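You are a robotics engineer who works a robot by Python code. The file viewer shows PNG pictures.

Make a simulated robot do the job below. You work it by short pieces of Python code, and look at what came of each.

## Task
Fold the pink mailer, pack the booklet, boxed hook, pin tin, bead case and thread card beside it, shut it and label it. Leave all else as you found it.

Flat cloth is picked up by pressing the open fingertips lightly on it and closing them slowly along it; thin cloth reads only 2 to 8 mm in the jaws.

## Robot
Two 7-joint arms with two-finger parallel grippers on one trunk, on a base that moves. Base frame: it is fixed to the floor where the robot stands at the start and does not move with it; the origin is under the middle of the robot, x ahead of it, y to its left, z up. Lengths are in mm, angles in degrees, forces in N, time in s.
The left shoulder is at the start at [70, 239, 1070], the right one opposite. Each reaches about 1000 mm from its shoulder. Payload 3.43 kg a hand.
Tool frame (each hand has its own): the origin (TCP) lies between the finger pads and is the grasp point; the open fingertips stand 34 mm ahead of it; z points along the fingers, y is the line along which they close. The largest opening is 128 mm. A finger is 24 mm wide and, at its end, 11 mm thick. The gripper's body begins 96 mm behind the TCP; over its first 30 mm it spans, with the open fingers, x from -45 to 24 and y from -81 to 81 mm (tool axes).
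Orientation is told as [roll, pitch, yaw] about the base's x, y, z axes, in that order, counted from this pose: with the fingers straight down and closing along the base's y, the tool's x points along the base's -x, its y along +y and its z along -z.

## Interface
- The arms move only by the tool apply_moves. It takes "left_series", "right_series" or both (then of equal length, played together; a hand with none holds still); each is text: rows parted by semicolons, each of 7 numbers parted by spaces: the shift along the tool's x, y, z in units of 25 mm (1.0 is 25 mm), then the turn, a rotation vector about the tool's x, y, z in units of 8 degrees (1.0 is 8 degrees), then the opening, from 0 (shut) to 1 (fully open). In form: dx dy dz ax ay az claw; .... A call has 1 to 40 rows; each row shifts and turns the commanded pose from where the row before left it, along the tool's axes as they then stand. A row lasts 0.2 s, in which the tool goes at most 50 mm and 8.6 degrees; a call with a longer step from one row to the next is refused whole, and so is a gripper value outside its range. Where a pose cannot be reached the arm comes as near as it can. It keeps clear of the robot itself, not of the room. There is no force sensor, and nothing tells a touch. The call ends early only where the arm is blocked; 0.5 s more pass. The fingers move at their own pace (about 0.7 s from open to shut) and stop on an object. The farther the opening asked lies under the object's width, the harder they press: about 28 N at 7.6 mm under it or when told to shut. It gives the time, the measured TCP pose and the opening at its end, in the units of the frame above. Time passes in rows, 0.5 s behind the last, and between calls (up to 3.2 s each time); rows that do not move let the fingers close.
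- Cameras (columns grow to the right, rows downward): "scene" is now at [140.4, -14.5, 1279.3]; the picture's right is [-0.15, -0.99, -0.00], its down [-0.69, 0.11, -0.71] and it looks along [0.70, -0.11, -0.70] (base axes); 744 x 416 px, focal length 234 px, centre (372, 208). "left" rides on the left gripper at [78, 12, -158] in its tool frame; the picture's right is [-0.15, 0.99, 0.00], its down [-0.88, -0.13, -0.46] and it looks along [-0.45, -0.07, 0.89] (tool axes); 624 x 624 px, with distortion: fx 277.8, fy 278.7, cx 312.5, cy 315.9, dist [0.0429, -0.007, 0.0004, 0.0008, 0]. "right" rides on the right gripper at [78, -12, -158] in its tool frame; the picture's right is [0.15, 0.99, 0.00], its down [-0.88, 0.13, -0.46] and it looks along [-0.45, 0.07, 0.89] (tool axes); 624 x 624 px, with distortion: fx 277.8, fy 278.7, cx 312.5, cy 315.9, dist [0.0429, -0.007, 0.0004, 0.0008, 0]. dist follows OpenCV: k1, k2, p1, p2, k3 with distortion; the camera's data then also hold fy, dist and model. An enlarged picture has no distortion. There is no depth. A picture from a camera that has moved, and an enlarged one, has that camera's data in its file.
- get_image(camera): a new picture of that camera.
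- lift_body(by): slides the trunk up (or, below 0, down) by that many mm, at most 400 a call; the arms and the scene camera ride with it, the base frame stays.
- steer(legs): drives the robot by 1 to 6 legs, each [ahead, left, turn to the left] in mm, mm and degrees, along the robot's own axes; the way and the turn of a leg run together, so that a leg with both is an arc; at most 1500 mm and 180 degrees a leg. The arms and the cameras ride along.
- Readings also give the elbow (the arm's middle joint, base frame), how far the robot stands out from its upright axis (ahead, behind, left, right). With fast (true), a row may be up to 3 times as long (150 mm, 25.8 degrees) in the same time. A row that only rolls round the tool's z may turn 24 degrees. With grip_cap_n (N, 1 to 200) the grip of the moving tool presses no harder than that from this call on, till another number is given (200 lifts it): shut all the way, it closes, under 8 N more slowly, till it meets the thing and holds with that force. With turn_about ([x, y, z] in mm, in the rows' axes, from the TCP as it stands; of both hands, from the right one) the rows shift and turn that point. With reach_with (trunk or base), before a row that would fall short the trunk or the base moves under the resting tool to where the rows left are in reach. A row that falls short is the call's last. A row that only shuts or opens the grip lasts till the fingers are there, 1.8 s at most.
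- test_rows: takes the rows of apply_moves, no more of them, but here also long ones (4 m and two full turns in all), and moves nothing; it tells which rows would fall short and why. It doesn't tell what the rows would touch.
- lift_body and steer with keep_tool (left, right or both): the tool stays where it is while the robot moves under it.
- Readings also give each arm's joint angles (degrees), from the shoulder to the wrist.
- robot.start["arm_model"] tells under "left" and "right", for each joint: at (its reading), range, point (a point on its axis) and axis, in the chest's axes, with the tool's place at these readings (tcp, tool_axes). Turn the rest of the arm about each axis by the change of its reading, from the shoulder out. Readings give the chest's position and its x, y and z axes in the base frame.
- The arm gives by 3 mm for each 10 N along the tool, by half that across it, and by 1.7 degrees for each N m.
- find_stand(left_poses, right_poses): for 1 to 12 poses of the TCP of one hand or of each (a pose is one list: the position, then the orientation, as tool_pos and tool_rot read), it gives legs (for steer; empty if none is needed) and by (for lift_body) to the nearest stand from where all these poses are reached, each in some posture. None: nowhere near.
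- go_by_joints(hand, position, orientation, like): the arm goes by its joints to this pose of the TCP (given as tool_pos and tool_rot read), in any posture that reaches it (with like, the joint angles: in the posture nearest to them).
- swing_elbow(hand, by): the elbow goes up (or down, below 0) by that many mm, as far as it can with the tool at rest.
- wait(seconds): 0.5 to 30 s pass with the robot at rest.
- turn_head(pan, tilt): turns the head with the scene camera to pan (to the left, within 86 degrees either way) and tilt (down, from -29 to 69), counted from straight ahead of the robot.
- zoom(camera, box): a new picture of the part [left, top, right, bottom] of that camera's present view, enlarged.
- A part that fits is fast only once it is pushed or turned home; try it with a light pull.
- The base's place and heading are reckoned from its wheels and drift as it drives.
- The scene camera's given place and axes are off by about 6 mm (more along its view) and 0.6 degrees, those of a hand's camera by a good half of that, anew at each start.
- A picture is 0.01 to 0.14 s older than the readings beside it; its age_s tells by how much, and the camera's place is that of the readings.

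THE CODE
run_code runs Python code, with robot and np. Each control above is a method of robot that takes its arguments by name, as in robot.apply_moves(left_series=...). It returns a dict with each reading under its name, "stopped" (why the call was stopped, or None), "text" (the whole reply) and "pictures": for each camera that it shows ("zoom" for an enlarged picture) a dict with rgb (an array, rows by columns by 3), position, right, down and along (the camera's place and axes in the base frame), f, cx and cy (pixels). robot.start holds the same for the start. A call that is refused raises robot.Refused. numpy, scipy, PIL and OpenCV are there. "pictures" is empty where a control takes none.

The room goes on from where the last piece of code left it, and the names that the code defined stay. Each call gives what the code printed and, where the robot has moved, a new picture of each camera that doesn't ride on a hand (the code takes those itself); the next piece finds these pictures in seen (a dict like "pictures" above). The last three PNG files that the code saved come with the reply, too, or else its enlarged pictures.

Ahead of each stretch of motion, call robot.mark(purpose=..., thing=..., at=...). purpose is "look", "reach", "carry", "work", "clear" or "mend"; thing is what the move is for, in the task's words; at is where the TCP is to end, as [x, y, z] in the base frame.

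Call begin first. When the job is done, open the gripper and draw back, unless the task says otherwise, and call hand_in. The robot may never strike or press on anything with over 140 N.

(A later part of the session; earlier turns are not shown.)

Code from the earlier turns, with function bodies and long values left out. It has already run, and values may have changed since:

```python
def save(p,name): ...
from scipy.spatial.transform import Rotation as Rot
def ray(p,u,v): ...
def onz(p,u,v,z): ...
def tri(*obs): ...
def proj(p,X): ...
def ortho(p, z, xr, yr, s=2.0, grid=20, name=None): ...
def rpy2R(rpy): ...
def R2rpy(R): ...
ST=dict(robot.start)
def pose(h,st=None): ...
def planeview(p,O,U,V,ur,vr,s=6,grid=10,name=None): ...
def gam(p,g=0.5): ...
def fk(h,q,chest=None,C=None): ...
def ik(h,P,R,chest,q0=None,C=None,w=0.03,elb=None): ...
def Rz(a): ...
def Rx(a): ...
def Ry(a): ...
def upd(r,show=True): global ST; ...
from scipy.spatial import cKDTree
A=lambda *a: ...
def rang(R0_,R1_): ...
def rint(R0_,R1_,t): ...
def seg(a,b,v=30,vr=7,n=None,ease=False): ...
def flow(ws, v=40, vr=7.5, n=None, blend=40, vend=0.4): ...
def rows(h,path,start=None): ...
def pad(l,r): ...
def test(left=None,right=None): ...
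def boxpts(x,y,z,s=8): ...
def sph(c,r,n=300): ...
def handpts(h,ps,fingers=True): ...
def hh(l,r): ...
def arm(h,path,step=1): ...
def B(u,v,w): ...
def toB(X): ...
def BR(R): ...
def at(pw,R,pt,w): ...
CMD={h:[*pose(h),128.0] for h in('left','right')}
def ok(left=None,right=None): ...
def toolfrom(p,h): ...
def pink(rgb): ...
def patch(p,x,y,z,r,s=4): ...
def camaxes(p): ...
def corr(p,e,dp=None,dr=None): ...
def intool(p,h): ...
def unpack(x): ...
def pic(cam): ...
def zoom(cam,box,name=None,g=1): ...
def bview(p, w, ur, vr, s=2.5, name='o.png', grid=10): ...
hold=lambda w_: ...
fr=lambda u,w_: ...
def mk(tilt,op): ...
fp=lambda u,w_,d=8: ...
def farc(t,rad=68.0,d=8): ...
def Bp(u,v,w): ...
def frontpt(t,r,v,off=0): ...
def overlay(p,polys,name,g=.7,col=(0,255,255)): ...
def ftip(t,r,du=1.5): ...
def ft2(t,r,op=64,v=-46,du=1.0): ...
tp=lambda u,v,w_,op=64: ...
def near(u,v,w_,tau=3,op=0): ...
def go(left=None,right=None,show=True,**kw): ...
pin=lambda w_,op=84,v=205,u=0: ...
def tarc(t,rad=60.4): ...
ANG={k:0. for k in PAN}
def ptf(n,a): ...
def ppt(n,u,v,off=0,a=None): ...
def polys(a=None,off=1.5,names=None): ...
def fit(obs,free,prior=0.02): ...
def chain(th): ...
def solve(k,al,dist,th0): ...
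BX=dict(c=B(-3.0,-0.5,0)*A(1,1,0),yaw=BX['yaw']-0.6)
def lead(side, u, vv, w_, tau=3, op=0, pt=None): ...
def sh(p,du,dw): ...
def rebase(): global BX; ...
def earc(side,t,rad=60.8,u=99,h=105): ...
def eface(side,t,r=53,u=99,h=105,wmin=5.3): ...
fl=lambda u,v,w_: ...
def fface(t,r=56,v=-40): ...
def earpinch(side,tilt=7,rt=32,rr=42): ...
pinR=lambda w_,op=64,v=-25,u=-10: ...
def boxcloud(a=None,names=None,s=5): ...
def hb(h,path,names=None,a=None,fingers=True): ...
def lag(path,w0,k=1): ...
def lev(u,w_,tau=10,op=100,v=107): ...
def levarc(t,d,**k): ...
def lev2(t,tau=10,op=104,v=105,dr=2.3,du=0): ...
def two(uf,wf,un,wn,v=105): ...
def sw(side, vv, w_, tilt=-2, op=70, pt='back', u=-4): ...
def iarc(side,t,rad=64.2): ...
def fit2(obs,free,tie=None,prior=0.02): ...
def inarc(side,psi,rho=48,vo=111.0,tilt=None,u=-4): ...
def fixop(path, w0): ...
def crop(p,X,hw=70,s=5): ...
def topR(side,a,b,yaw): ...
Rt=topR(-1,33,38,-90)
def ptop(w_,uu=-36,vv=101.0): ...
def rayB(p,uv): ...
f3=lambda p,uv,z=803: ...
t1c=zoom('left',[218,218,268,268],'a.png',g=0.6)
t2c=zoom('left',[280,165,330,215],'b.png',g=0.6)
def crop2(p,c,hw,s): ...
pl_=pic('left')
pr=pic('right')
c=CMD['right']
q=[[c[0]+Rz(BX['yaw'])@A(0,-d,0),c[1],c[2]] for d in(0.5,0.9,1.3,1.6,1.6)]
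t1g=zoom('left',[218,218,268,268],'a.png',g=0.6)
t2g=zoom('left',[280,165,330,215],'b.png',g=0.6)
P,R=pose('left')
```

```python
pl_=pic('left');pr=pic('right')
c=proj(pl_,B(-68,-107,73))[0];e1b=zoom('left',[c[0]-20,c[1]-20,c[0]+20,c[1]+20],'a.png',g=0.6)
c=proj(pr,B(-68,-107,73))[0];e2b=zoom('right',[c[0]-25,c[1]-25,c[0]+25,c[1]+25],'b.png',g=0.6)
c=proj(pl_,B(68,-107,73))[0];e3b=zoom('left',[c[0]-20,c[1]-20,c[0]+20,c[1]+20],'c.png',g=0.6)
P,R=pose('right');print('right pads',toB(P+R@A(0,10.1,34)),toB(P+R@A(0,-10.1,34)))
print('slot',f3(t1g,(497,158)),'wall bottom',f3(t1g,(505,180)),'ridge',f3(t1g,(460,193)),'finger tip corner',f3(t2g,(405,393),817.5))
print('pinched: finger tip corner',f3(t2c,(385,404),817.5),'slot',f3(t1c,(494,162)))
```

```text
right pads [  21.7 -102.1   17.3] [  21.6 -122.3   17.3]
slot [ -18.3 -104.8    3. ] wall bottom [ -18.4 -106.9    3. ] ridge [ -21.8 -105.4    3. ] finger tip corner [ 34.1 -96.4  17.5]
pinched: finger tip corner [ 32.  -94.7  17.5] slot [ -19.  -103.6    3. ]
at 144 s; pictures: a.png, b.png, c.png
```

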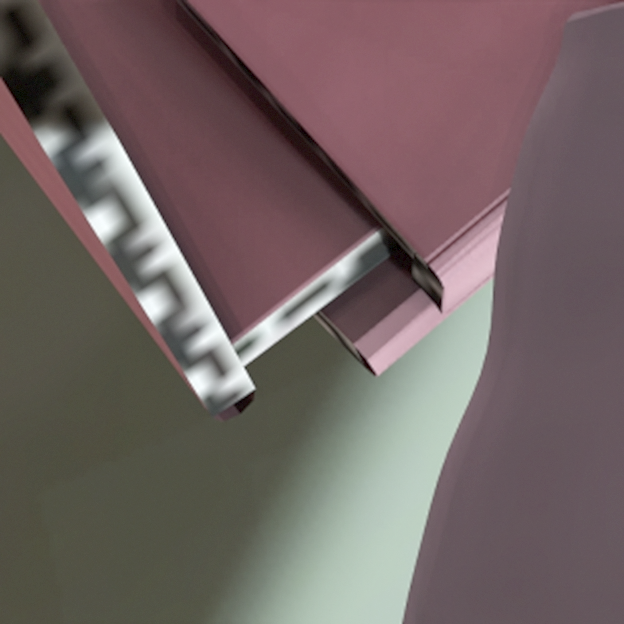

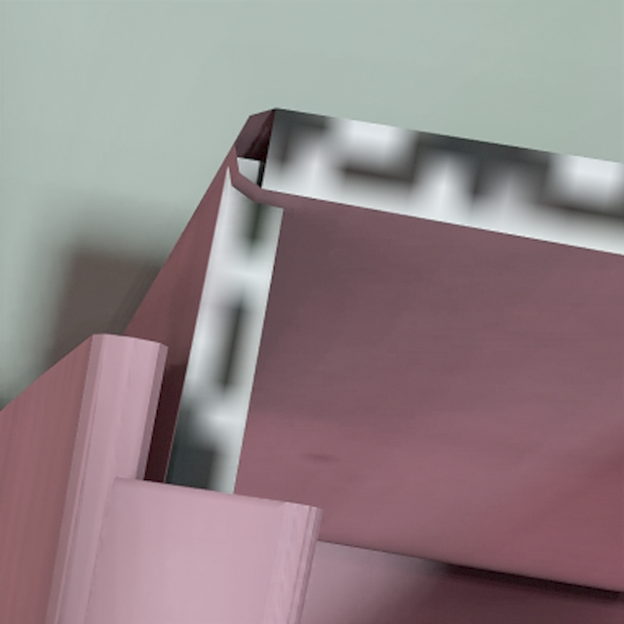

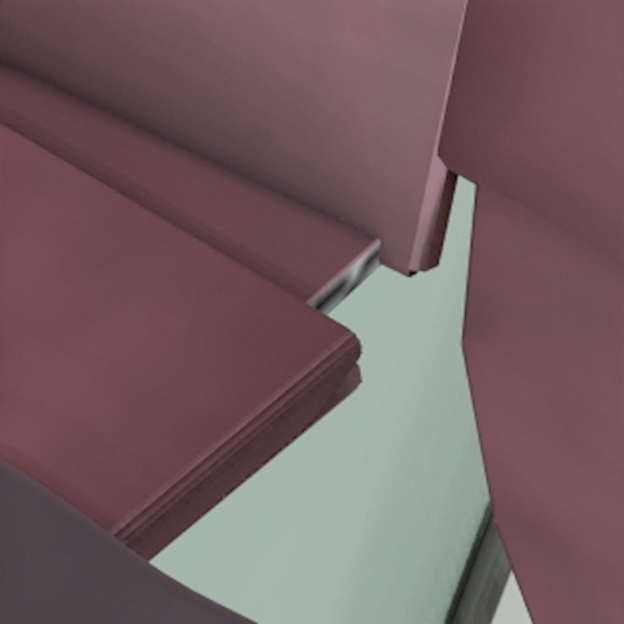

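```python
c=CMD['right']
q=[[c[0]+Rz(BX['yaw'])@A(0,d,h),c[1],c[2]] for d,h in((2.5,0),(5,1),(6.5,3))]
robot.mark(purpose='work',thing='check that the tabs of the right side wall stay caught',at=[float(x) for x in q[-1][0]])
r=go(None,q)
t1h=zoom('left',[218,218,268,268],'a.png',g=0.6)
t2h=zoom('left',[280,165,330,215],'b.png',g=0.6)
z2=zoom('right',[260,110,420,330],'c.png',g=0.6)
P,R=pose('right');print('right pads',toB(P+R@A(0,10.1,34)),toB(P+R@A(0,-10.1,34)))
```

```text
t 144.7 stopped None
  left [610.2, -227.4, 900.1] [44.0, -26.3, -103.5] w 0.0 elb [552.9, 206.3, 1092.8] q [66, -8, -103, 98, 16, -73, 28]
  right [678.2, -240.5, 854.7] [0.0, 0.0, 8.6] w 19.9 elb [438.3, -479.1, 1123.8] q [60, 49, -74, 102, -110, 87, -138]
  chest [106.6, 63.1, 1268.9] out [631.0, 299.0, 306.0, 624.0] base [106.3, 65.2, -0.4]
   left meas-cmd [-0.9  0.6  9.9] [-1.1 -0.7  0.1]
   right meas-cmd [-2.3 -1.7  0.7] [ 0.   0.  -0.1]
right pads [ 19.5 -96.9  20.7] [  19.5 -117.1   20.7]
at 145 s; pictures: scene, a.png, b.png, c.png
```

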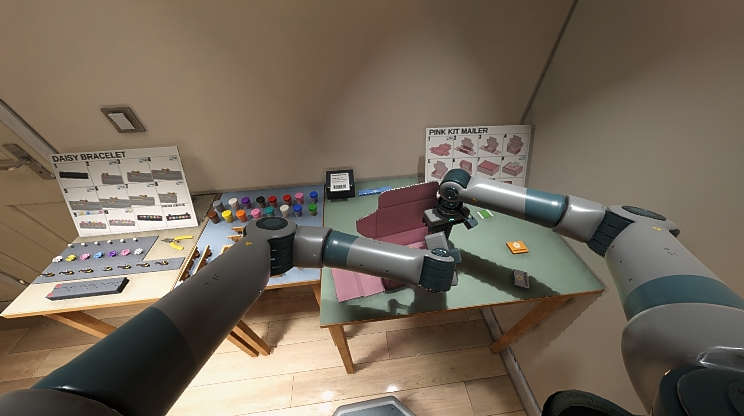

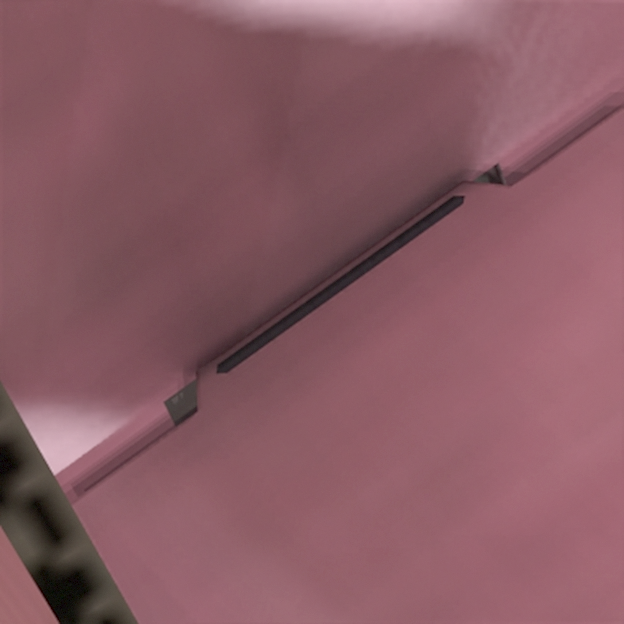

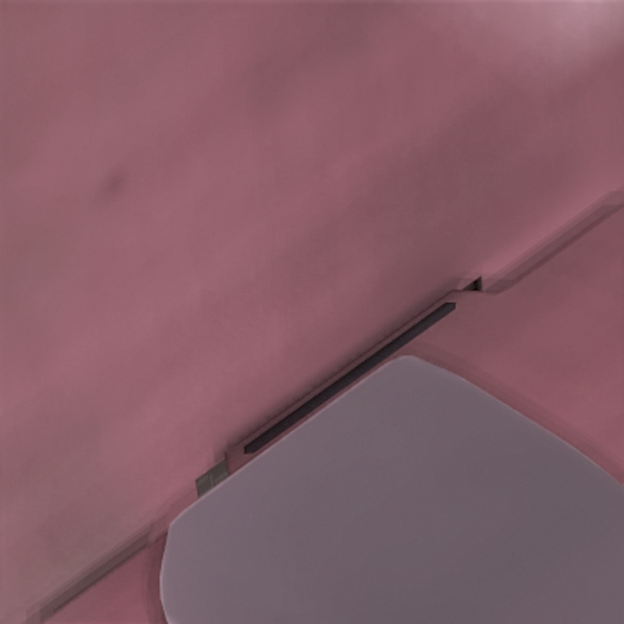

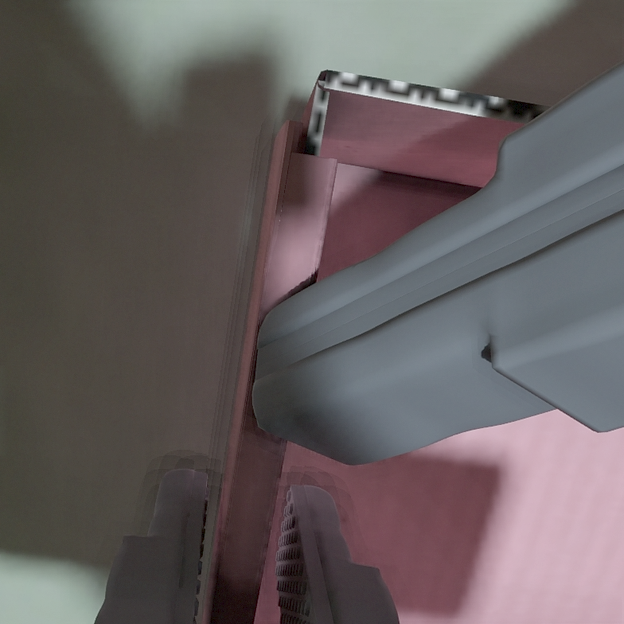

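```python
c=CMD['right'];R0=BR(np.eye(3))
tp=lambda u,v,w_,op=0.0: at(B(u,v,w_),R0,(0,0,34),op)
q=[tp(21,-105.5,36,22),tp(21,-105.5,62,22),tp(21,-105,84,22),tp(20,-101,90,22),tp(19,-97.5,85,0),tp(19,-97.5,77,0),tp(19,-97.5,71,0),tp(19,-97.5,66,0)]
q[0][2]=q[1][2]=q[2][2]=q[3][2]=c[2]
ANG.update(front=82,back=81.5)
print(hh(None,q),hb('right',q,['lid','dR','tuck']))
if ok(None,q):
    robot.mark(purpose='work',thing='top of the right side wall, pressed down so its tabs click',at=[float(x) for x in q[-1][0]])
    r=go(None,q,grip_cap_n=200)
    t1i=zoom('left',[218,218,268,268],'a.png',g=0.6)
    t3i=zoom('left',[200,140,420,360],'b.png',g=0.6)
    P,R=pose('right');print('right tip',toB(P+R@A(0,0,34)))
```

```text
[18. 23. 28. 31. 27. 23. 20. 18.] [29. 33. 36. 38. 38. 38. 37. 36.]
test: every row is in reach
t 146.7 stopped None
  left [610.6, -227.4, 898.6] [44.0, -26.3, -103.5] w 0.0 elb [552.9, 206.3, 1092.8] q [66, -8, -103, 98, 16, -73, 28]
  right [675.9, -232.8, 908.0] [0.0, -0.2, 8.5] w 0.0 elb [447.2, -481.0, 1142.7] q [64, 50, -72, 106, -107, 91, -136]
  chest [103.5, 64.2, 1270.6] out [627.0, 299.0, 307.0, 627.0] base [106.3, 65.2, -0.4]
   left meas-cmd [-0.5  0.6  8.4] [-1.1 -0.7  0.1]
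   right meas-cmd [-0.4 -1.6  8. ] [ 0.  -0.2 -0.2]
right tip [ 18.5 -99.   74. ]
at 147 s; pictures: scene, a.png, b.png
```

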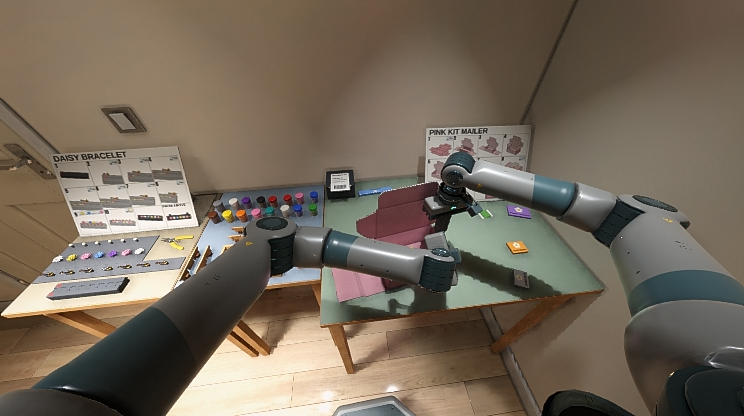

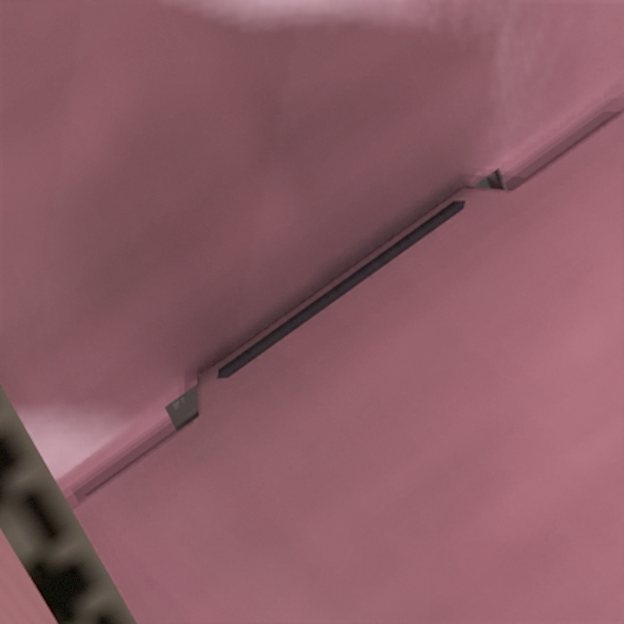

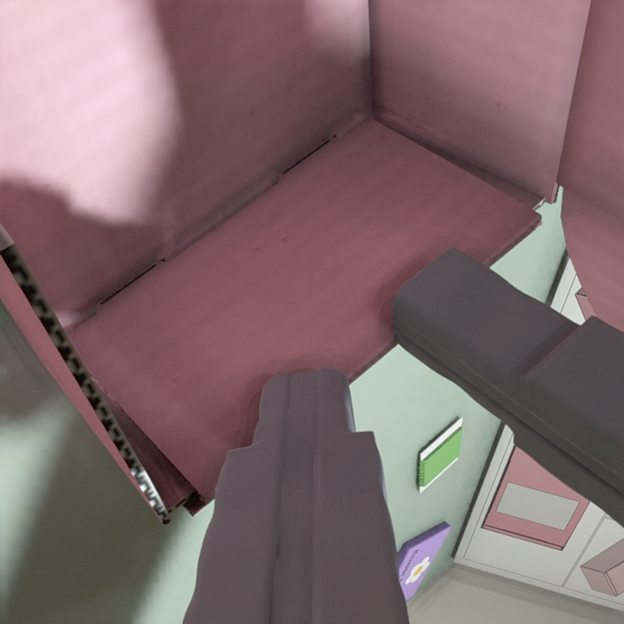

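```python
RL=BR(Rz(-90))
c=CMD['left']
W2=at(B(-26,-10,110),rint(RL,Rt,0.62),(0,0,34),25)
end=at(B(0,105,86),RL,(0,0,34),68)
pl=flow([c,ptop(80,vv=102),ptop(96,vv=92),W2,at(B(-4,92,104),rint(RL,Rt,0.06),(0,0,34),66),end],v=38,vr=7.5,blend=25)
pl=fixop(pl,0)
print(len(pl),[round(p[2]) for p in pl]);print(hh(pl,None));print(hb('left',pl,['front','efL','ebL','back']));print(hb('left',pl,['lid','tuck','dL']))
if ok(pl,None):
    robot.mark(purpose='reach',thing='left ears of the pink mailer',at=[float(x) for x in pl[-1][0]])
    r=go(pl,None)
    z1=zoom('scene',[360,200,470,300],'a.png',g=0.7)
    z3=zoom('left',[130,130,500,430],'b.png',g=0.7)
    z4=zoom('scene',[432,238,460,272],'c.png',g=0.6)
```

```text
10 [0, 0, 10, 20, 29, 40, 50, 60, 67, 67]
[18. 16. 11.  8. 19. 33. 47. 60. 71. 73.]
[30. 48. 46. 43. 41. 40. 40. 32. 24. 14.]
[95. 98. 94. 90. 83. 73. 58. 42. 28. 22.]
test: every row is in reach
t 149.2 stopped None
  left [627.3, -32.6, 921.5] [-0.4, 0.1, -81.5] w 66.8 elb [588.3, 303.9, 1159.7] q [75, 5, -88, 94, 75, -92, 8]
  right [676.1, -232.8, 907.7] [0.0, 0.0, 8.5] w 0.0 elb [446.3, -482.5, 1147.3] q [64, 50, -72, 106, -107, 92, -136]
  chest [107.4, 64.2, 1269.5] out [628.0, 299.0, 312.0, 628.0] base [106.3, 65.2, -0.4]
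   left meas-cmd [0.3 1.3 1.5] [ 0.   0.4 -0.2]
   right meas-cmd [-0.2 -1.6  7.7] [ 0.   0.  -0.2]
at 149 s; pictures: scene, a.png, b.png, c.png
```

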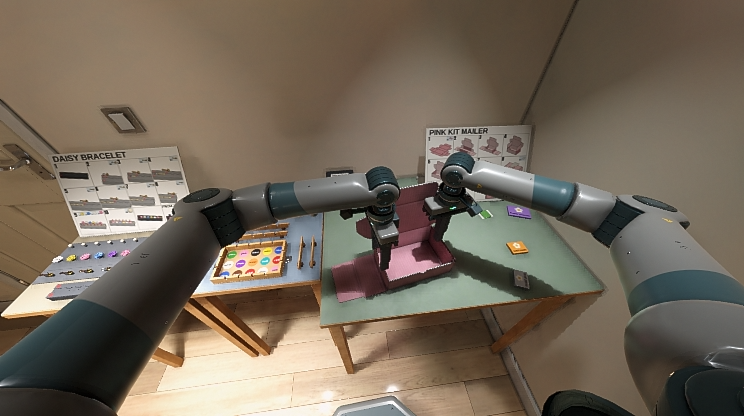

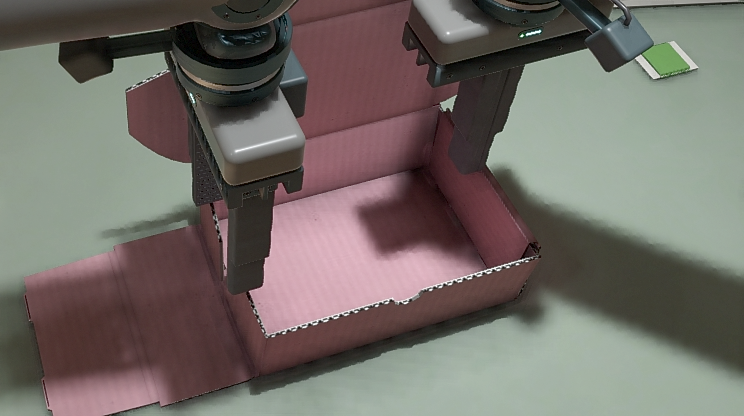

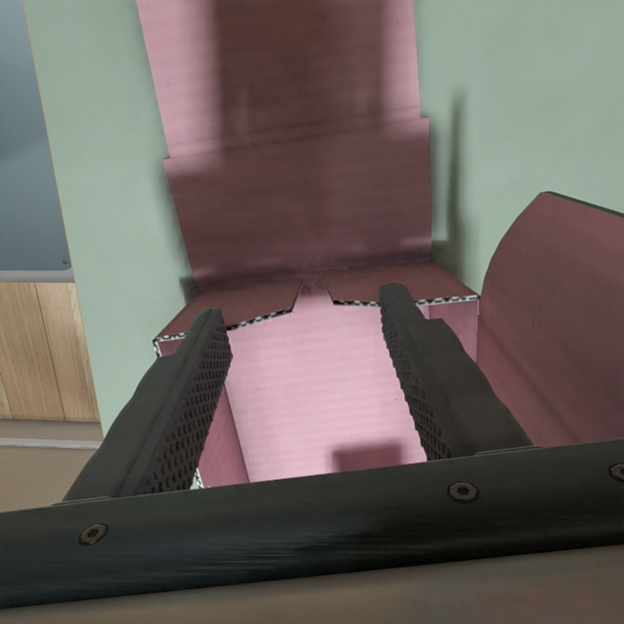

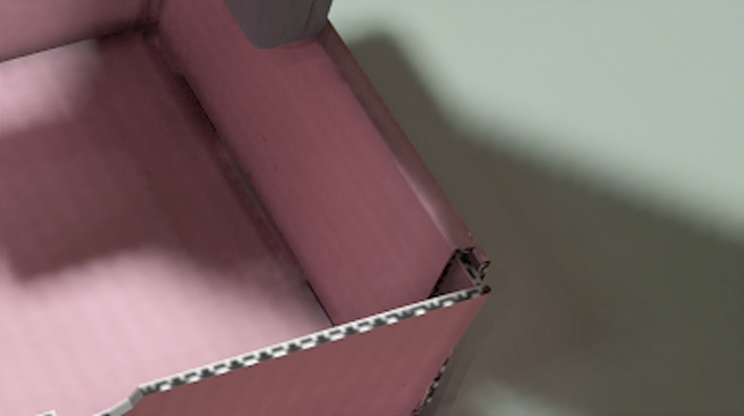

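```python
obs=[(z1,'oL',-70,179,1.5,(160,402)),(z1,'oL',70,179,1.5,(114,246)),(z1,'iL',63,253.5,1.5,(25,278)),(z1,'front',-139.3,105,0,(268,336)),(z1,'front',-139.3,-105,0,(539,257)),(z1,'oL',-70,108,1.5,(255,376)),
(z3,'oL',-70,179,1.5,(164,159)),(z3,'oL',70,179,1.5,(428,117)),(z3,'front',-139.3,105,0,(155,342)),(z3,'ebL',137,105,0,(478,297)),(z3,'ebL',121.5,169,0,(334,302)),(z3,'efL',-121.5,169,0,(292,312)),(z1,'oR',-70,-179,0,(541,246))]
fit(obs,['du','dv','dyaw','front','back','efL','ebL','oR'])
for n_,s in(('efL',-1),('ebL',1)): print(n_,toB(ppt(n_,s*134.3,144)).round(1),toB(ppt(n_,s*121.5,169)).round(1),toB(ppt(n_,s*137,105)).round(1))
overlay(z1,polys(),'a.png');overlay(z3,polys(),'b.png')
```

```text
{'du': np.float64(4.2), 'dv': np.float64(-4.9), 'dyaw': np.float64(-0.5), 'front': np.float64(82.9), 'back': np.float64(86.0), 'efL': np.float64(89.4), 'ebL': np.float64(88.5), 'oR': np.float64(89.3)} res [3.8 0.2 0.1 2.2 2.1 1.4 1.9 2.4 1.9 1.6 0.4 0.8 0.1]
efL [-33.  100.9  71.4] [ -6.6 100.9  61.8] [-72.  100.8  69.3]
ebL [ 39.6 100.8  69.7] [ 13.8 101.7  58.7] [78.7 99.5 69.6]
at 149 s; pictures: a.png, b.png
```

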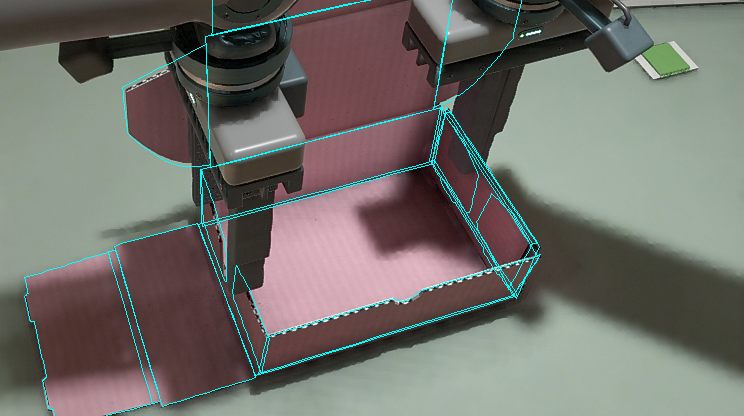

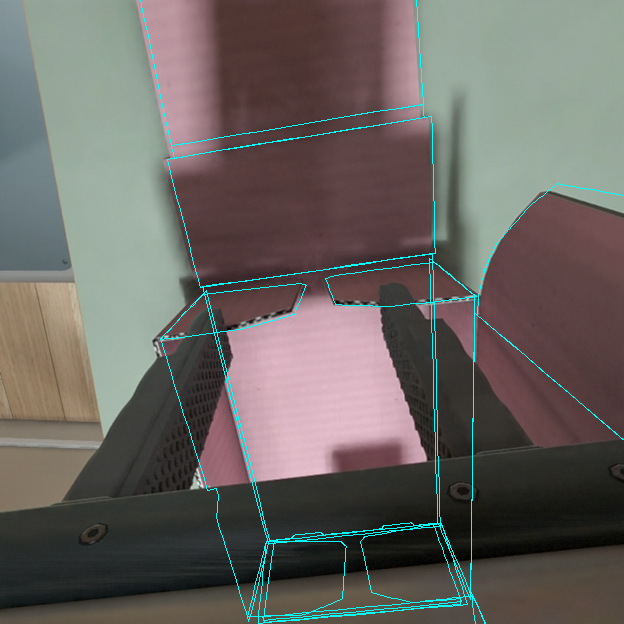

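```python
lp=lambda u,w_,op: at(B(u,101.5,w_),RL,(0,0,34),op)
q=[lp(2,77,62),lp(2,70,62),lp(2.5,66,62),lp(3,63,54),lp(3,61,46),lp(3,61,46)]
robot.mark(purpose='work',thing='left ears, pressed to set the front and back walls upright',at=[float(x) for x in q[-1][0]])
r=go(q,None,grip_cap_n=14)
z3=zoom('left',[130,130,500,430],'b.png',g=0.7)
z4b=zoom('scene',[432,238,460,272],'c.png',g=0.6)
P,R=pose('right');print('right tip',toB(P+R@A(0,0,34)))
P,R=pose('left');print('left tip',toB(P+R@A(0,0,34)))
```

```text
t 150.5 stopped None
  left [629.1, -36.6, 902.3] [0.4, 0.1, -81.5] w 46.0 elb [586.0, 302.7, 1148.3] q [74, 4, -89, 92, 73, -90, 7]
  right [676.0, -232.4, 907.9] [0.2, -0.2, 8.5] w 0.0 elb [446.3, -482.5, 1147.3] q [64, 50, -72, 106, -107, 91, -136]
  chest [105.8, 64.2, 1269.9] out [628.0, 299.0, 310.0, 627.0] base [106.3, 65.2, -0.4]
   left meas-cmd [-1.4  0.3  7.3] [ 0.2 -0.4 -0.2]
   right meas-cmd [-0.3 -1.2  7.9] [ 0.2 -0.2 -0.2]
right tip [ 18.7 -98.5  73.9]
left tip [  1.9 102.   68.3]
at 151 s; pictures: scene, b.png, c.png
```

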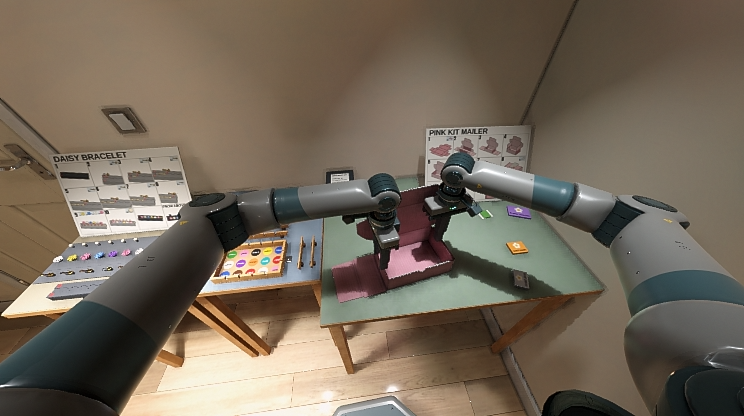

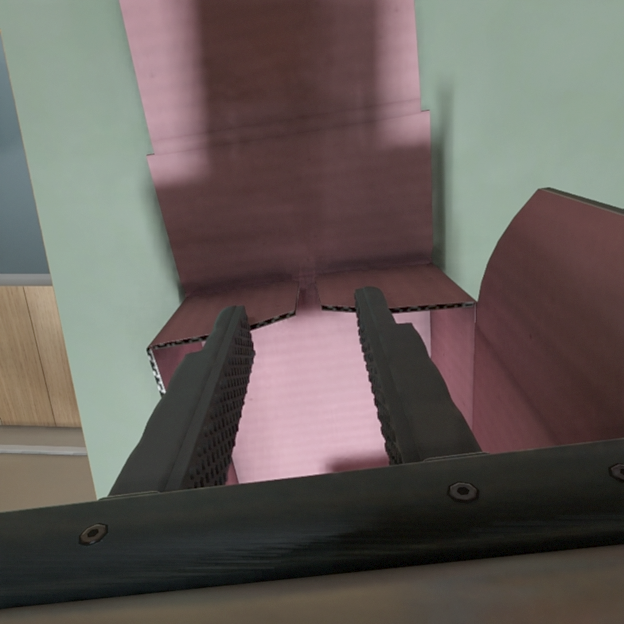

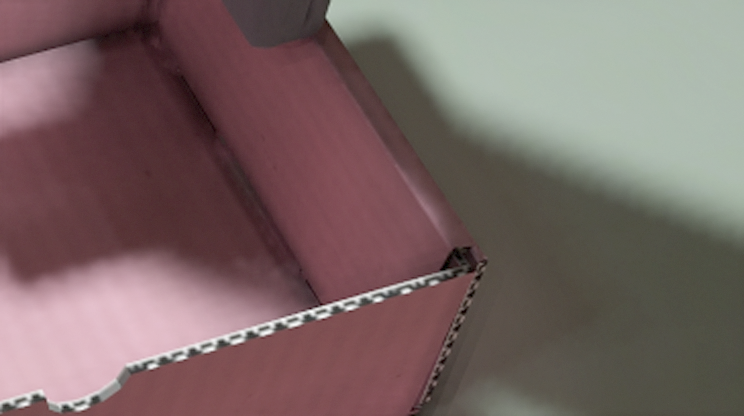

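```python
q=[tp(19,-97.5,x,0) for x in(71,76,80)]
robot.mark(purpose='work',thing='check that the right side wall holds by itself',at=[float(x) for x in q[-1][0]])
r=go(None,q)
z4c=zoom('scene',[432,238,460,272],'c.png',g=0.6)
z2=zoom('right',[260,130,420,330],'b.png',g=0.6)
P,R=pose('right');print('right tip',toB(P+R@A(0,0,34)))
```

```text
t 152.3 stopped None
  left [630.3, -36.6, 902.4] [0.5, 0.1, -81.4] w 45.9 elb [587.7, 297.4, 1148.9] q [74, 4, -89, 92, 73, -90, 7]
  right [676.3, -231.7, 916.0] [0.0, -0.2, 8.5] w 0.0 elb [445.5, -484.3, 1150.9] q [64, 50, -72, 106, -106, 92, -135]
  chest [106.5, 62.9, 1270.7] out [628.0, 299.0, 309.0, 629.0] base [106.3, 65.2, -0.4]
   left meas-cmd [-0.2  0.3  7.4] [ 0.2 -0.5 -0.1]
   right meas-cmd [ 0.  -0.5  2. ] [ 0.  -0.2 -0.2]
right tip [ 19.1 -98.   82. ]
at 152 s; pictures: scene, c.png, b.png
```

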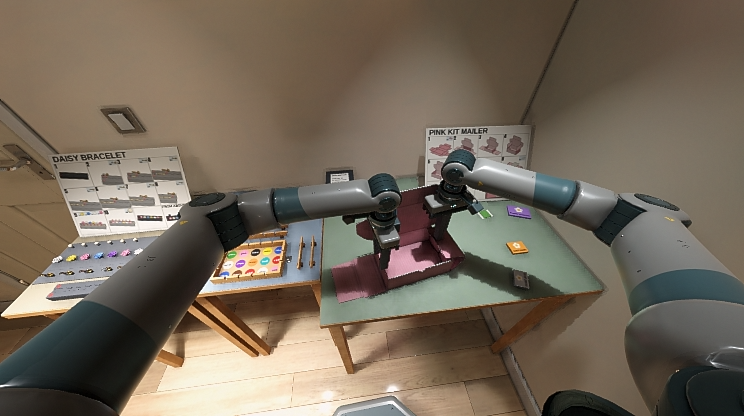

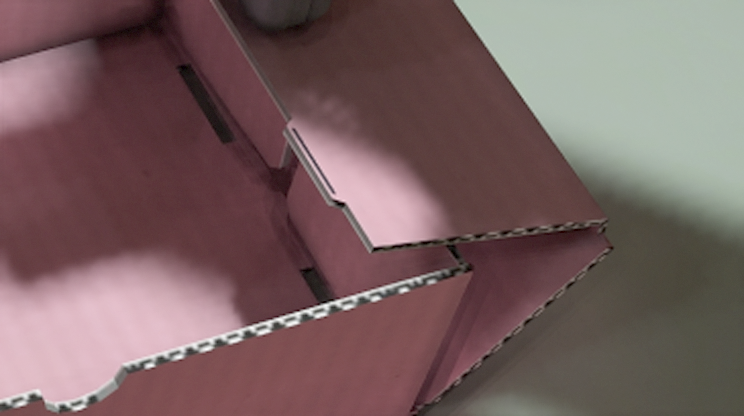

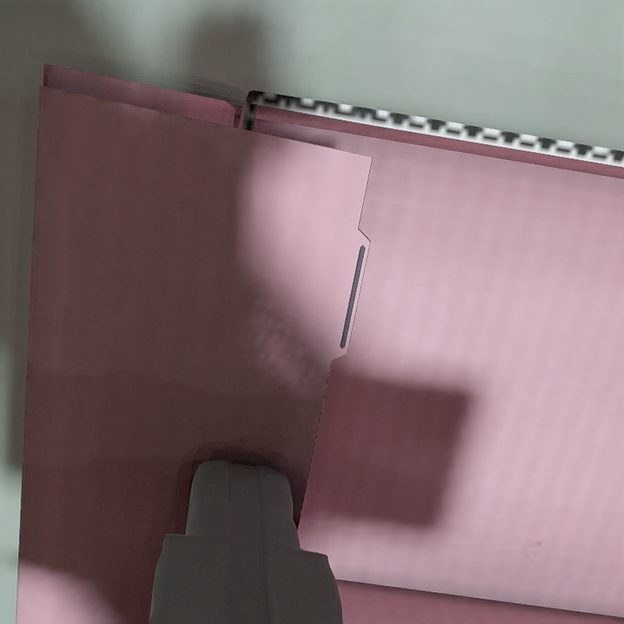

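```python
ps=pic('scene');pr=pic('right');pl_=pic('left')
c=proj(ps,B(36,-103,3))[0];s1=zoom('scene',[c[0]-12,c[1]-7,c[0]+12,c[1]+7],'a.png',g=0.55)
c=proj(pr,B(-33,-85,80))[0];s2=zoom('right',[c[0]-40,c[1]-45,c[0]+40,c[1]+45],'b.png',g=0.7)
c=proj(pl_,B(36,100,3))[0];print(c)
c=proj(pr,B(36,100,3))[0];print(c);s3=zoom('right',[c[0]-30,c[1]-30,c[0]+30,c[1]+30],'c.png',g=0.6)
```

```text
[343.5 257. ]
[499.  304.4]
at 152 s; pictures: a.png, b.png, c.png
```

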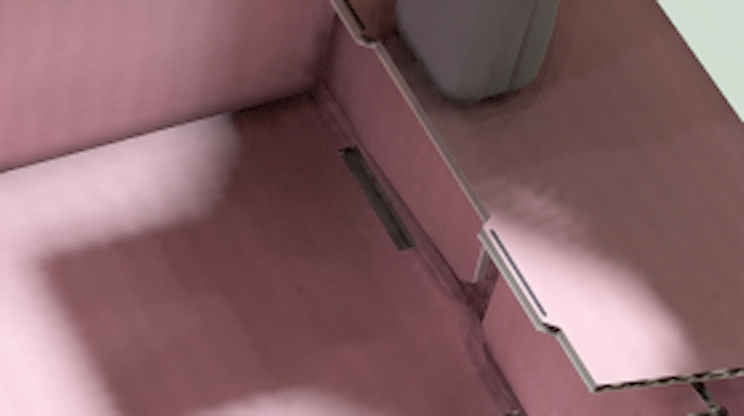

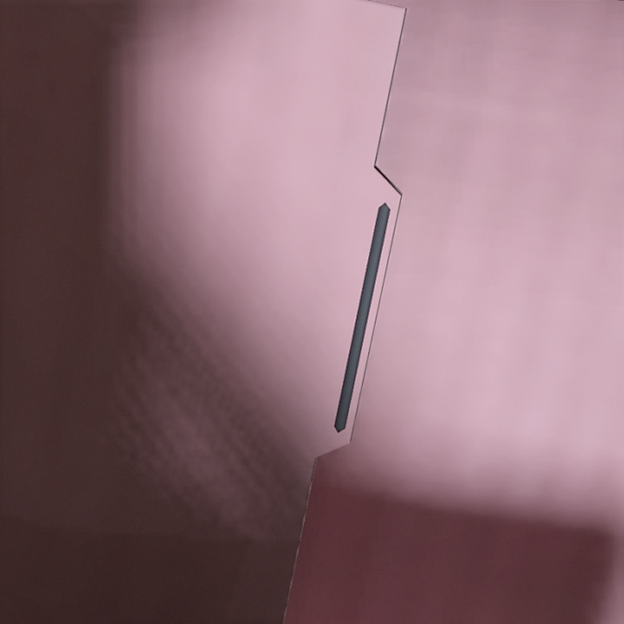

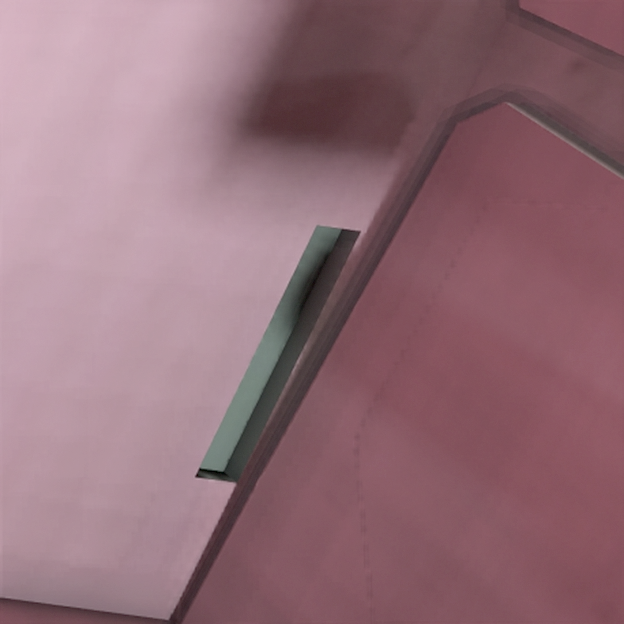

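```python
print('left slot',[f3(s3,x) for x in((318,226),(361,232),(196,476),(238,482))],'foot of far face',f3(s3,(341,229),800))
print('ear bottom',[f3(s3,x,804.5) for x in((455,124),(183,620))])
print('right slot',[f3(s1,x) for x in((337,152),(355,147),(399,251),(416,246))])
print('tab',[f3(s2,x,882) for x in((374,166),(402,194),(351,442),(316,459),(385,203),(339,433),(379,210),(390,211),(406,9))])
z1=zoom('scene',[410,205,490,275],'a.png',g=0.7)
z2=zoom('right',[200,100,560,460],'b.png',g=0.7)
z3=zoom('left',[130,130,500,430],'c.png',g=0.7)
```

```text
left slot [array([26.9, 96.2,  3. ]), array([ 27. , 100.7,   3. ]), array([55.5, 95.8,  3. ]), array([ 55.6, 100.5,   3. ])] foot of far face [ 27.9 100.9   0. ]
ear bottom [array([ 14.4, 103.6,   4.5]), array([ 71.6, 100.5,   4.5])]
right slot [array([  52.2, -103. ,    3. ]), array([  52.2, -107.5,    3. ]), array([  24.2, -103.2,    3. ]), array([  24.2, -107.3,    3. ])]
tab [array([-46.6, -82. ,  82. ]), array([-44.5, -78.9,  82. ]), array([-21.5, -79.1,  82. ]), array([-19.4, -82.2,  82. ]), array([-43.6, -80.3,  82. ]), array([-22.2, -80.4,  82. ]), array([-42.9, -80.8,  82. ]), array([-42.9, -79.7,  82. ]), array([-59.7, -81.8,  82. ])]
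at 152 s; pictures: a.png, b.png, c.png
```

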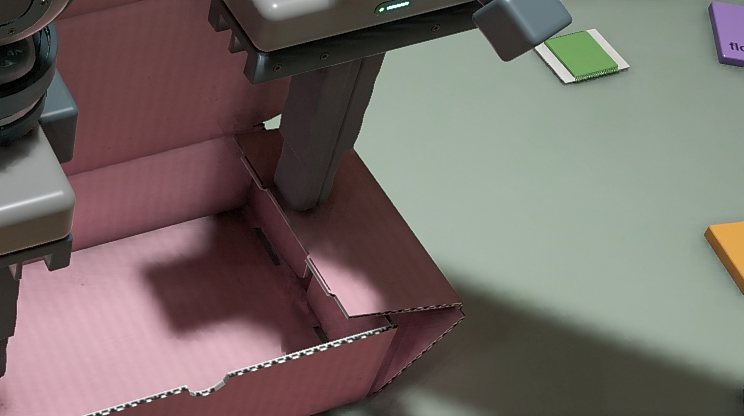

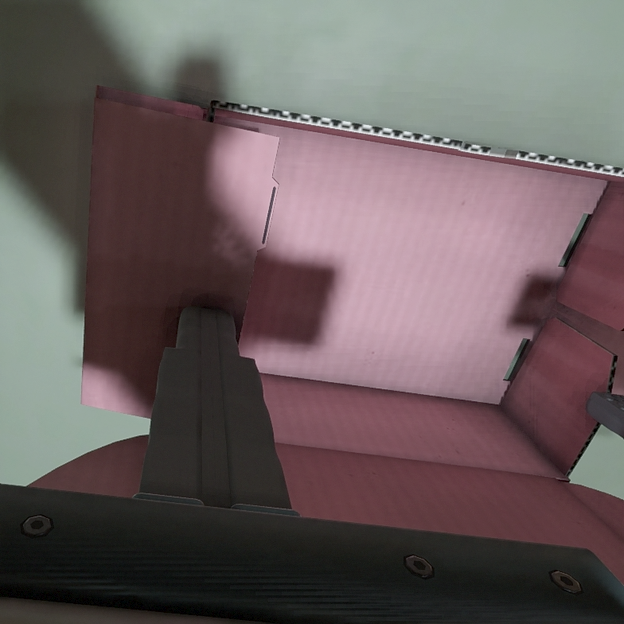

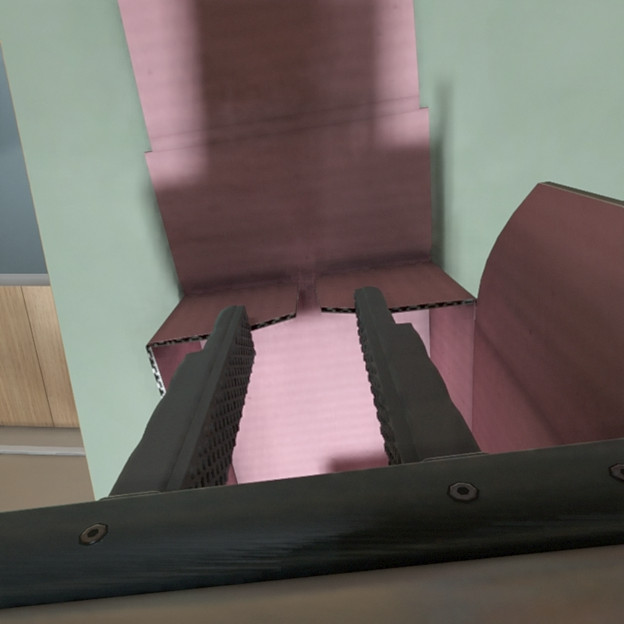

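```python
ANG.update(oR=55,sR=50,iR=65,front=89,back=88)
obs=[(z1,'iR',-63,-253.5,0,(349,316)),(z1,'iR',-66,-185,0,(461,304)),(z1,'oR',-70,-179,0,(464,314)),(z1,'oR',-70,-108,0,(373,394)),(z1,'iR',63,-253.5,0,(236,137)),(z1,'front',-139.3,-105,0,(394,327)),(z1,'back',138.5,-105,0,(263,124)),
(z2,'iR',-63,-253.5,-1.5,(279,137)),(z2,'iR',-66,-185,-1.5,(97,99)),(z2,'iR',66,-185,-1.5,(82,404)),(z2,'oR',-70,-179,0,(98,86)),(z2,'front',-139.3,-105,0,(212,104)),(z2,'back',138.5,105,1.5,(569,479)),(z2,'base',67.2,103.5,1.5,(501,404)),
(z3,'oL',-70,179,1.5,(146,152)),(z3,'oL',70,179,1.5,(428,107)),(z3,'front',-139.3,105,0,(148,346)),(z3,'ebL',137,105,0,(473,302))]
fit(obs,['du','dv','dyaw','front','back','oR','sR','iR'])
P,R=pose('right');print(toB(P+R@A(0,0,34)),toB(ppt('iR',0,-253.5,-1.5)),toB(ppt('iR',0,-185,0)),toB(ppt('oR',0,-179,0)))
```

```text
{'du': np.float64(4.1), 'dv': np.float64(-3.8), 'dyaw': np.float64(-0.6), 'front': np.float64(89.0), 'back': np.float64(87.5), 'oR': np.float64(56.3), 'sR': np.float64(45.4), 'iR': np.float64(65.5)} res [0.6 0.8 1.4 2.1 2.4 1.5 0.5 0.6 1.  0.4 0.4 1.3 1.7 3.2 1.7 0.9 0.6 2.3]
[ 19.1 -98.   82. ] [  3.3 -83.5  83.1] [   2.6 -150.    66.4] [   2.6 -151.2   60.6]
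at 152 s; pictures: none, as the robot has not moved
```

```python
ANG['dv']=-3.2;rebase()
def chain(al,psi,rho,tau,extra=0.0,u=18,side=-1,sl=8):
    # pose with inner pad edge on the inner wall and outer pad on the outer wall; tau>0 tips inward
    a,p,t=np.radians([al,psi,tau]);beta=180+psi-al
    T=np.array([108+71*np.cos(a),1.5+71*np.sin(a)]);s=np.radians(al+beta/2-sl)
    H=T+6*np.array([np.cos(s),np.sin(s)])
    I=H+rho*np.array([-np.cos(p),-np.sin(p)])+1.5*np.array([-np.sin(p),np.cos(p)])
    y=np.array([np.cos(t),-np.sin(t)]);up=np.array([np.sin(t),np.cos(t)])
    pts=[np.array([108,1.5])+k*np.array([np.cos(a),np.sin(a)]) for k in np.linspace(0,71,143)]
    op=max((x-I)@y+1.5 for x in pts if (x-I)@up>=0)
    return sw(side,I[0],I[1],tilt=tau,op=op+extra,pt='pad',u=u)
st=[(57,-13,50,26,9),(64,-10,48,25,1),(72,-4,47,23,1),(79,5,46,20,1),(84,17,47,18,1),(86,29,48,16,1),(87,39,49,13,1),(88,48,50,10,1),(89,56,50,8,1),(89,64,50,5,1),(89,72,50,2,1),(90,79,50,-1,1),(90,85,50,-3,1),(90,90,50,-4,0)]
ch=[chain(*s) for s in st]
for s,p in zip(st,ch): print(s[:2],toB(p[0]+p[1]@A(0,p[2]/2,34)).round(1),toB(p[0]+p[1]@A(0,-p[2]/2,34)).round(1),round(p[2],1))
print(toB(CMD['right'][0]+CMD['right'][1]@A(0,0,34)))
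```

```text
{'c': array([ 647.3, -140.2,    0. ]), 'yaw': np.float64(8.098628088575225)}
(57, -13) [ 18.  -96.8  79.6] [  18.  -153.8   51.8] 63.4
(64, -10) [ 18.  -90.2  80.8] [  18.  -138.6   58.2] 53.4
(72, -4) [ 18.  -80.5  79.2] [  18.  -129.1   58.6] 52.8
(79, 5) [ 18.  -72.2  73.7] [  18.  -121.1   55.9] 51.9
(84, 17) [ 18.  -66.   64.2] [  18.  -115.3   48.2] 51.9
(86, 29) [ 18.  -65.7  54.3] [  18.  -113.2   40.6] 49.4
(87, 39) [ 18.  -67.8  46.2] [  18.  -112.2   35.9] 45.6
(88, 48) [ 18.  -70.7  39.3] [  18.  -111.5   32.1] 41.4
(89, 56) [ 18.  -74.6  34.5] [  18.  -110.9   29.4] 36.7
(89, 64) [ 18.  -80.4  30.4] [  18.  -110.9   27.7] 30.7
(89, 72) [ 18.  -86.6  27.2] [  18.  -110.9   26.4] 24.3
(90, 79) [ 18.  -91.2  25.1] [  18.  -111.3   25.5] 20.2
(90, 85) [ 18.  -96.2  23.9] [  18.  -113.    24.8] 16.8
(90, 90) [  18.  -100.6   23.3] [  18.  -112.9   24.2] 12.4
[ 15.9 -94.1  80. ]
at 152 s; pictures: none, as the robot has not moved
```

```python
pe=lambda v,w_,t,op: sw(-1,v,w_,tilt=t,op=op,pt='pad',u=18)
q=[pe(95,81,3,14),pe(96,80.5,7,38),pe(97,80,12,62),pe(97,79.6,19,63.4)]+ch[:-1]
fin=chain(90,90,50,-4);fin[0]=fin[0]+Rz(BX['yaw'])@A(0,0.8,0)
q=q+[[fin[0],fin[1],17.0]]
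q=fixop(lag(q,0.0),0.0)
print([round(p[2]) for p in q]);print(hh(None,q));print(hb('right',q,['lid','dR','tuck','back','front']))
if ok(None,q):
    arm('right',q,4)
```

```text
[0, 14, 38, 62, 62, 62, 53, 53, 53, 53, 49, 46, 41, 37, 31, 24, 20, 20]
[ 86. 110. 135. 152. 169. 156. 141. 125. 113. 107. 100.  94.  92.  88.  83.  74.  68.  65.]
[15. 15. 16. 16. 23. 17. 16. 15. 15. 14. 14. 14. 14. 14.  8.  5.  3.  2.]
test: every row is in reach
   0 [ 680. -240.  915.] [63, 51, -71, 103, -104, 90, -139] 0.0 [ 439. -489. 1149.]
   4 [ 685. -277.  896.] [54, 56, -61, 90, -84, 79, -162] 0.0 [ 392. -517. 1131.]
   8 [ 679. -238.  889.] [56, 53, -65, 97, -94, 80, -150] 0.0 [ 411. -501. 1126.]
   12 [ 679. -234.  866.] [57, 50, -69, 100, -105, 84, -143] 0.0 [ 427. -486. 1119.]
   16 [ 680. -240.  858.] [59, 47, -73, 102, -113, 90, -137] 0.0 [ 444. -470. 1119.]
   17 [ 680. -240.  858.] [59, 47, -73, 102, -114, 90, -136] 0.0 [ 446. -469. 1118.]
at 152 s; pictures: scene
```

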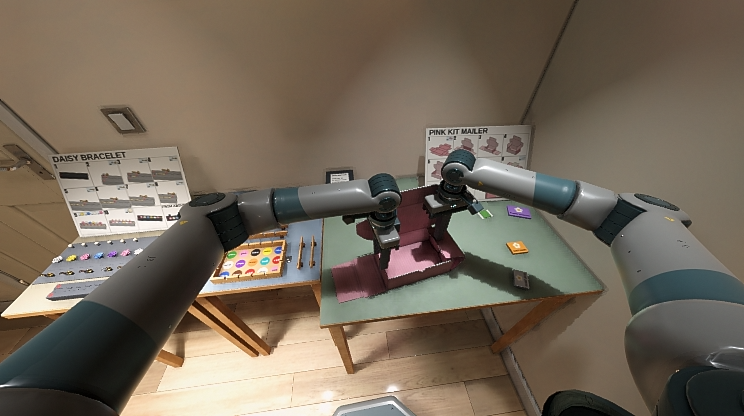

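```python
robot.mark(purpose='mend',thing='right side wall that sprang open',at=[float(x) for x in fin[0]])
r=go(None,q,show=False)
r=go(None,[[fin[0],fin[1],0.0]],grip_cap_n=7)
z4d=zoom('scene',[432,238,460,272],'a.png',g=0.6)
z2=zoom('right',[260,130,420,330],'b.png',g=0.6)
P,R=pose('right');w0=ST['right_gripper_width'];print('right pads',toB(P+R@A(0,w0/2,34)),toB(P+R@A(0,-w0/2,34)))
RP=[P,R,w0];TR=cKDTree(handpts('right',RP));TB=cKDTree(boxcloud(None,['lid','tuck','dL','dR','front','back','efL','ebL']))
for a in(28,33,38):
  for b in(38,42,46):
    for uu in(-36,-42):
        R_=topR(-1,a,b,-90);H=handpts('left',at(B(uu,-101,70),R_,(0,-11,34),0));print(a,b,uu,round(TR.query(H)[0].min()),round(TB.query(H)[0].min()),end=' | ')
  print()
```

```text
STOPPED/SHORT stopped in row 13 (right hand): the arm was blocked; the commanded pose is now the measured one []
t 158.9 stopped None
  left [634.4, -35.4, 903.5] [0.9, 0.1, -81.4] w 46.5 elb [587.9, 298.5, 1148.4] q [74, 4, -89, 92, 73, -90, 7]
  right [686.3, -246.5, 909.1] [10.4, -0.1, 7.6] w 0.0 elb [424.0, -501.8, 1150.4] q [62, 53, -70, 101, -98, 84, -144]
  chest [107.7, 62.9, 1270.0] out [645.0, 299.0, 309.0, 649.0] base [106.3, 65.2, -0.4]
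   left meas-cmd [3.9 1.5 8.5] [ 0.2 -0.9 -0.1]
   right meas-cmd [ 6.6 -6.3 51.4] [14.3  1.9 -0.5]
right pads [  23.7 -104.6   75.7] [  23.7 -104.6   75.7]
28 38 -36 27 22 | 28 38 -42 33 20 | 28 42 -36 28 20 | 28 42 -42 34 18 | 28 46 -36 29 17 | 28 46 -42 35 16 | 
33 38 -36 27 21 | 33 38 -42 33 18 | 33 42 -36 27 19 | 33 42 -42 33 16 | 33 46 -36 28 16 | 33 46 -42 34 14 | 
38 38 -36 26 20 | 38 38 -42 32 17 | 38 42 -36 27 18 | 38 42 -42 33 15 | 38 46 -36 27 16 | 38 46 -42 33 13 |
at 159 s; pictures: scene, a.png, b.png
```

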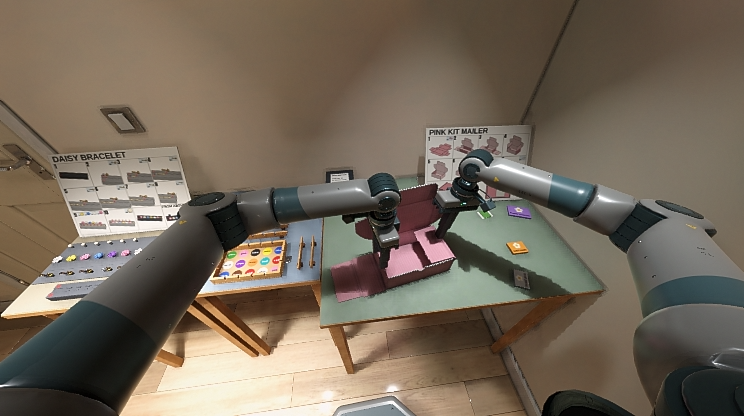

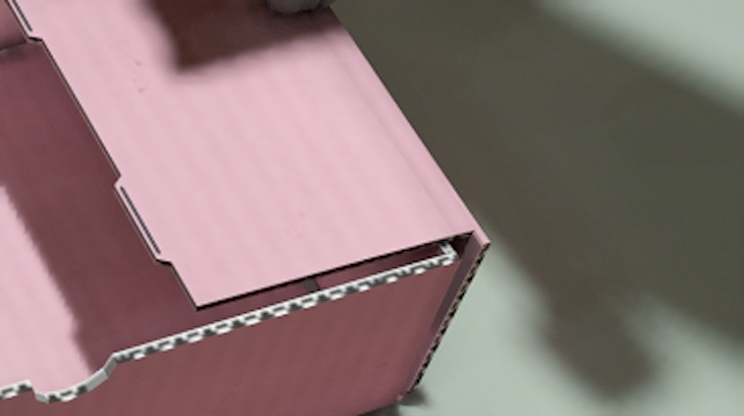

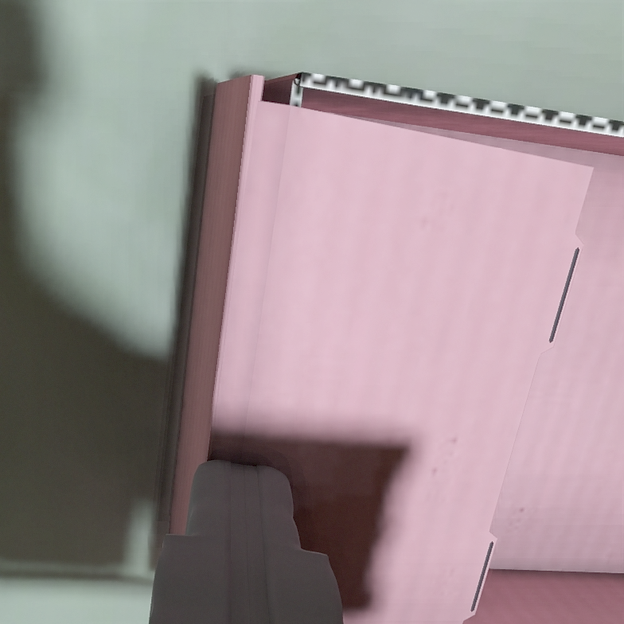

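```python
class Halt(Exception): pass
def go(left=None,right=None,show=True,**kw):
    left,right=pad(left,right);n=len(left or right)
    for i in range(0,n,40):
        k=dict(kw)
        if left: k['left_series']=rows('left',left[i:i+40])
        if right: k['right_series']=rows('right',right[i:i+40])
        r=robot.apply_moves(**k);LOG.append(r['text'])
        bad=r['stopped'] or any('out of reach' in x for x in r)
        upd(r,(show and i+40>=n) or bad)
        for h,p in(('left',left),('right',right)):
            if p: CMD[h]=list(p[i:i+40][-1])
        if bad:
            for h,p in(('left',left),('right',right)):
                if p: P,R=pose(h);CMD[h]=[P,R,ST[h+'_gripper_width']]
            print(r['text']);raise Halt(str(r['stopped']))
    if show:
        for h in('left','right'):
            P,R=pose(h);print('  ',h,'meas-cmd',P-CMD[h][0],np.degrees(Rot.from_matrix(R@CMD[h][1].T).as_rotvec()))
    return r
LOG=[]
print(r['text'])
z1=zoom('scene',[360,200,480,300],'a.png',g=0.7)
z2=zoom('right',[200,100,560,460],'b.png',g=0.7)
z3=zoom('left',[130,130,500,430],'c.png',g=0.7)
```

```text
time_s: 158.9
left_tool_pos: [634.4, -35.4, 903.5]
left_tool_rot: [0.9, 0.1, -81.4]
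left_gripper_width: 46.5
left_joint angles: [73.7, 4.0, -89.4, 92.5, 72.6, -90.2, 7.2]
left_elbow: [587.9, 298.5, 1148.4]
right_tool_pos: [686.3, -246.5, 909.1]
right_tool_rot: [10.4, -0.1, 7.6]
right_gripper_width: 0.0
right_joint angles: [62.1, 53.3, -69.7, 100.9, -98.3, 83.9, -143.6]
right_elbow: [424.0, -501.8, 1150.4]
right joints allow a turn about the tool's z of: [320.0, -20.0]
trunk travel left (down, up): [-751.0, 189.0]
robot x, y, heading: [106.3, 65.2, -0.4]
stands out: [645.0, 299.0, 309.0, 649.0]
chest position: [107.7, 62.9, 1270.0]
chest axes: [[1.0, -0.003, -0.0034], [0.003, 1.0, 0.0013], [0.0034, -0.0013, 1.0]]
head pan, tilt: [-8.8, 44.3]
at 159 s; pictures: a.png, b.png, c.png
```

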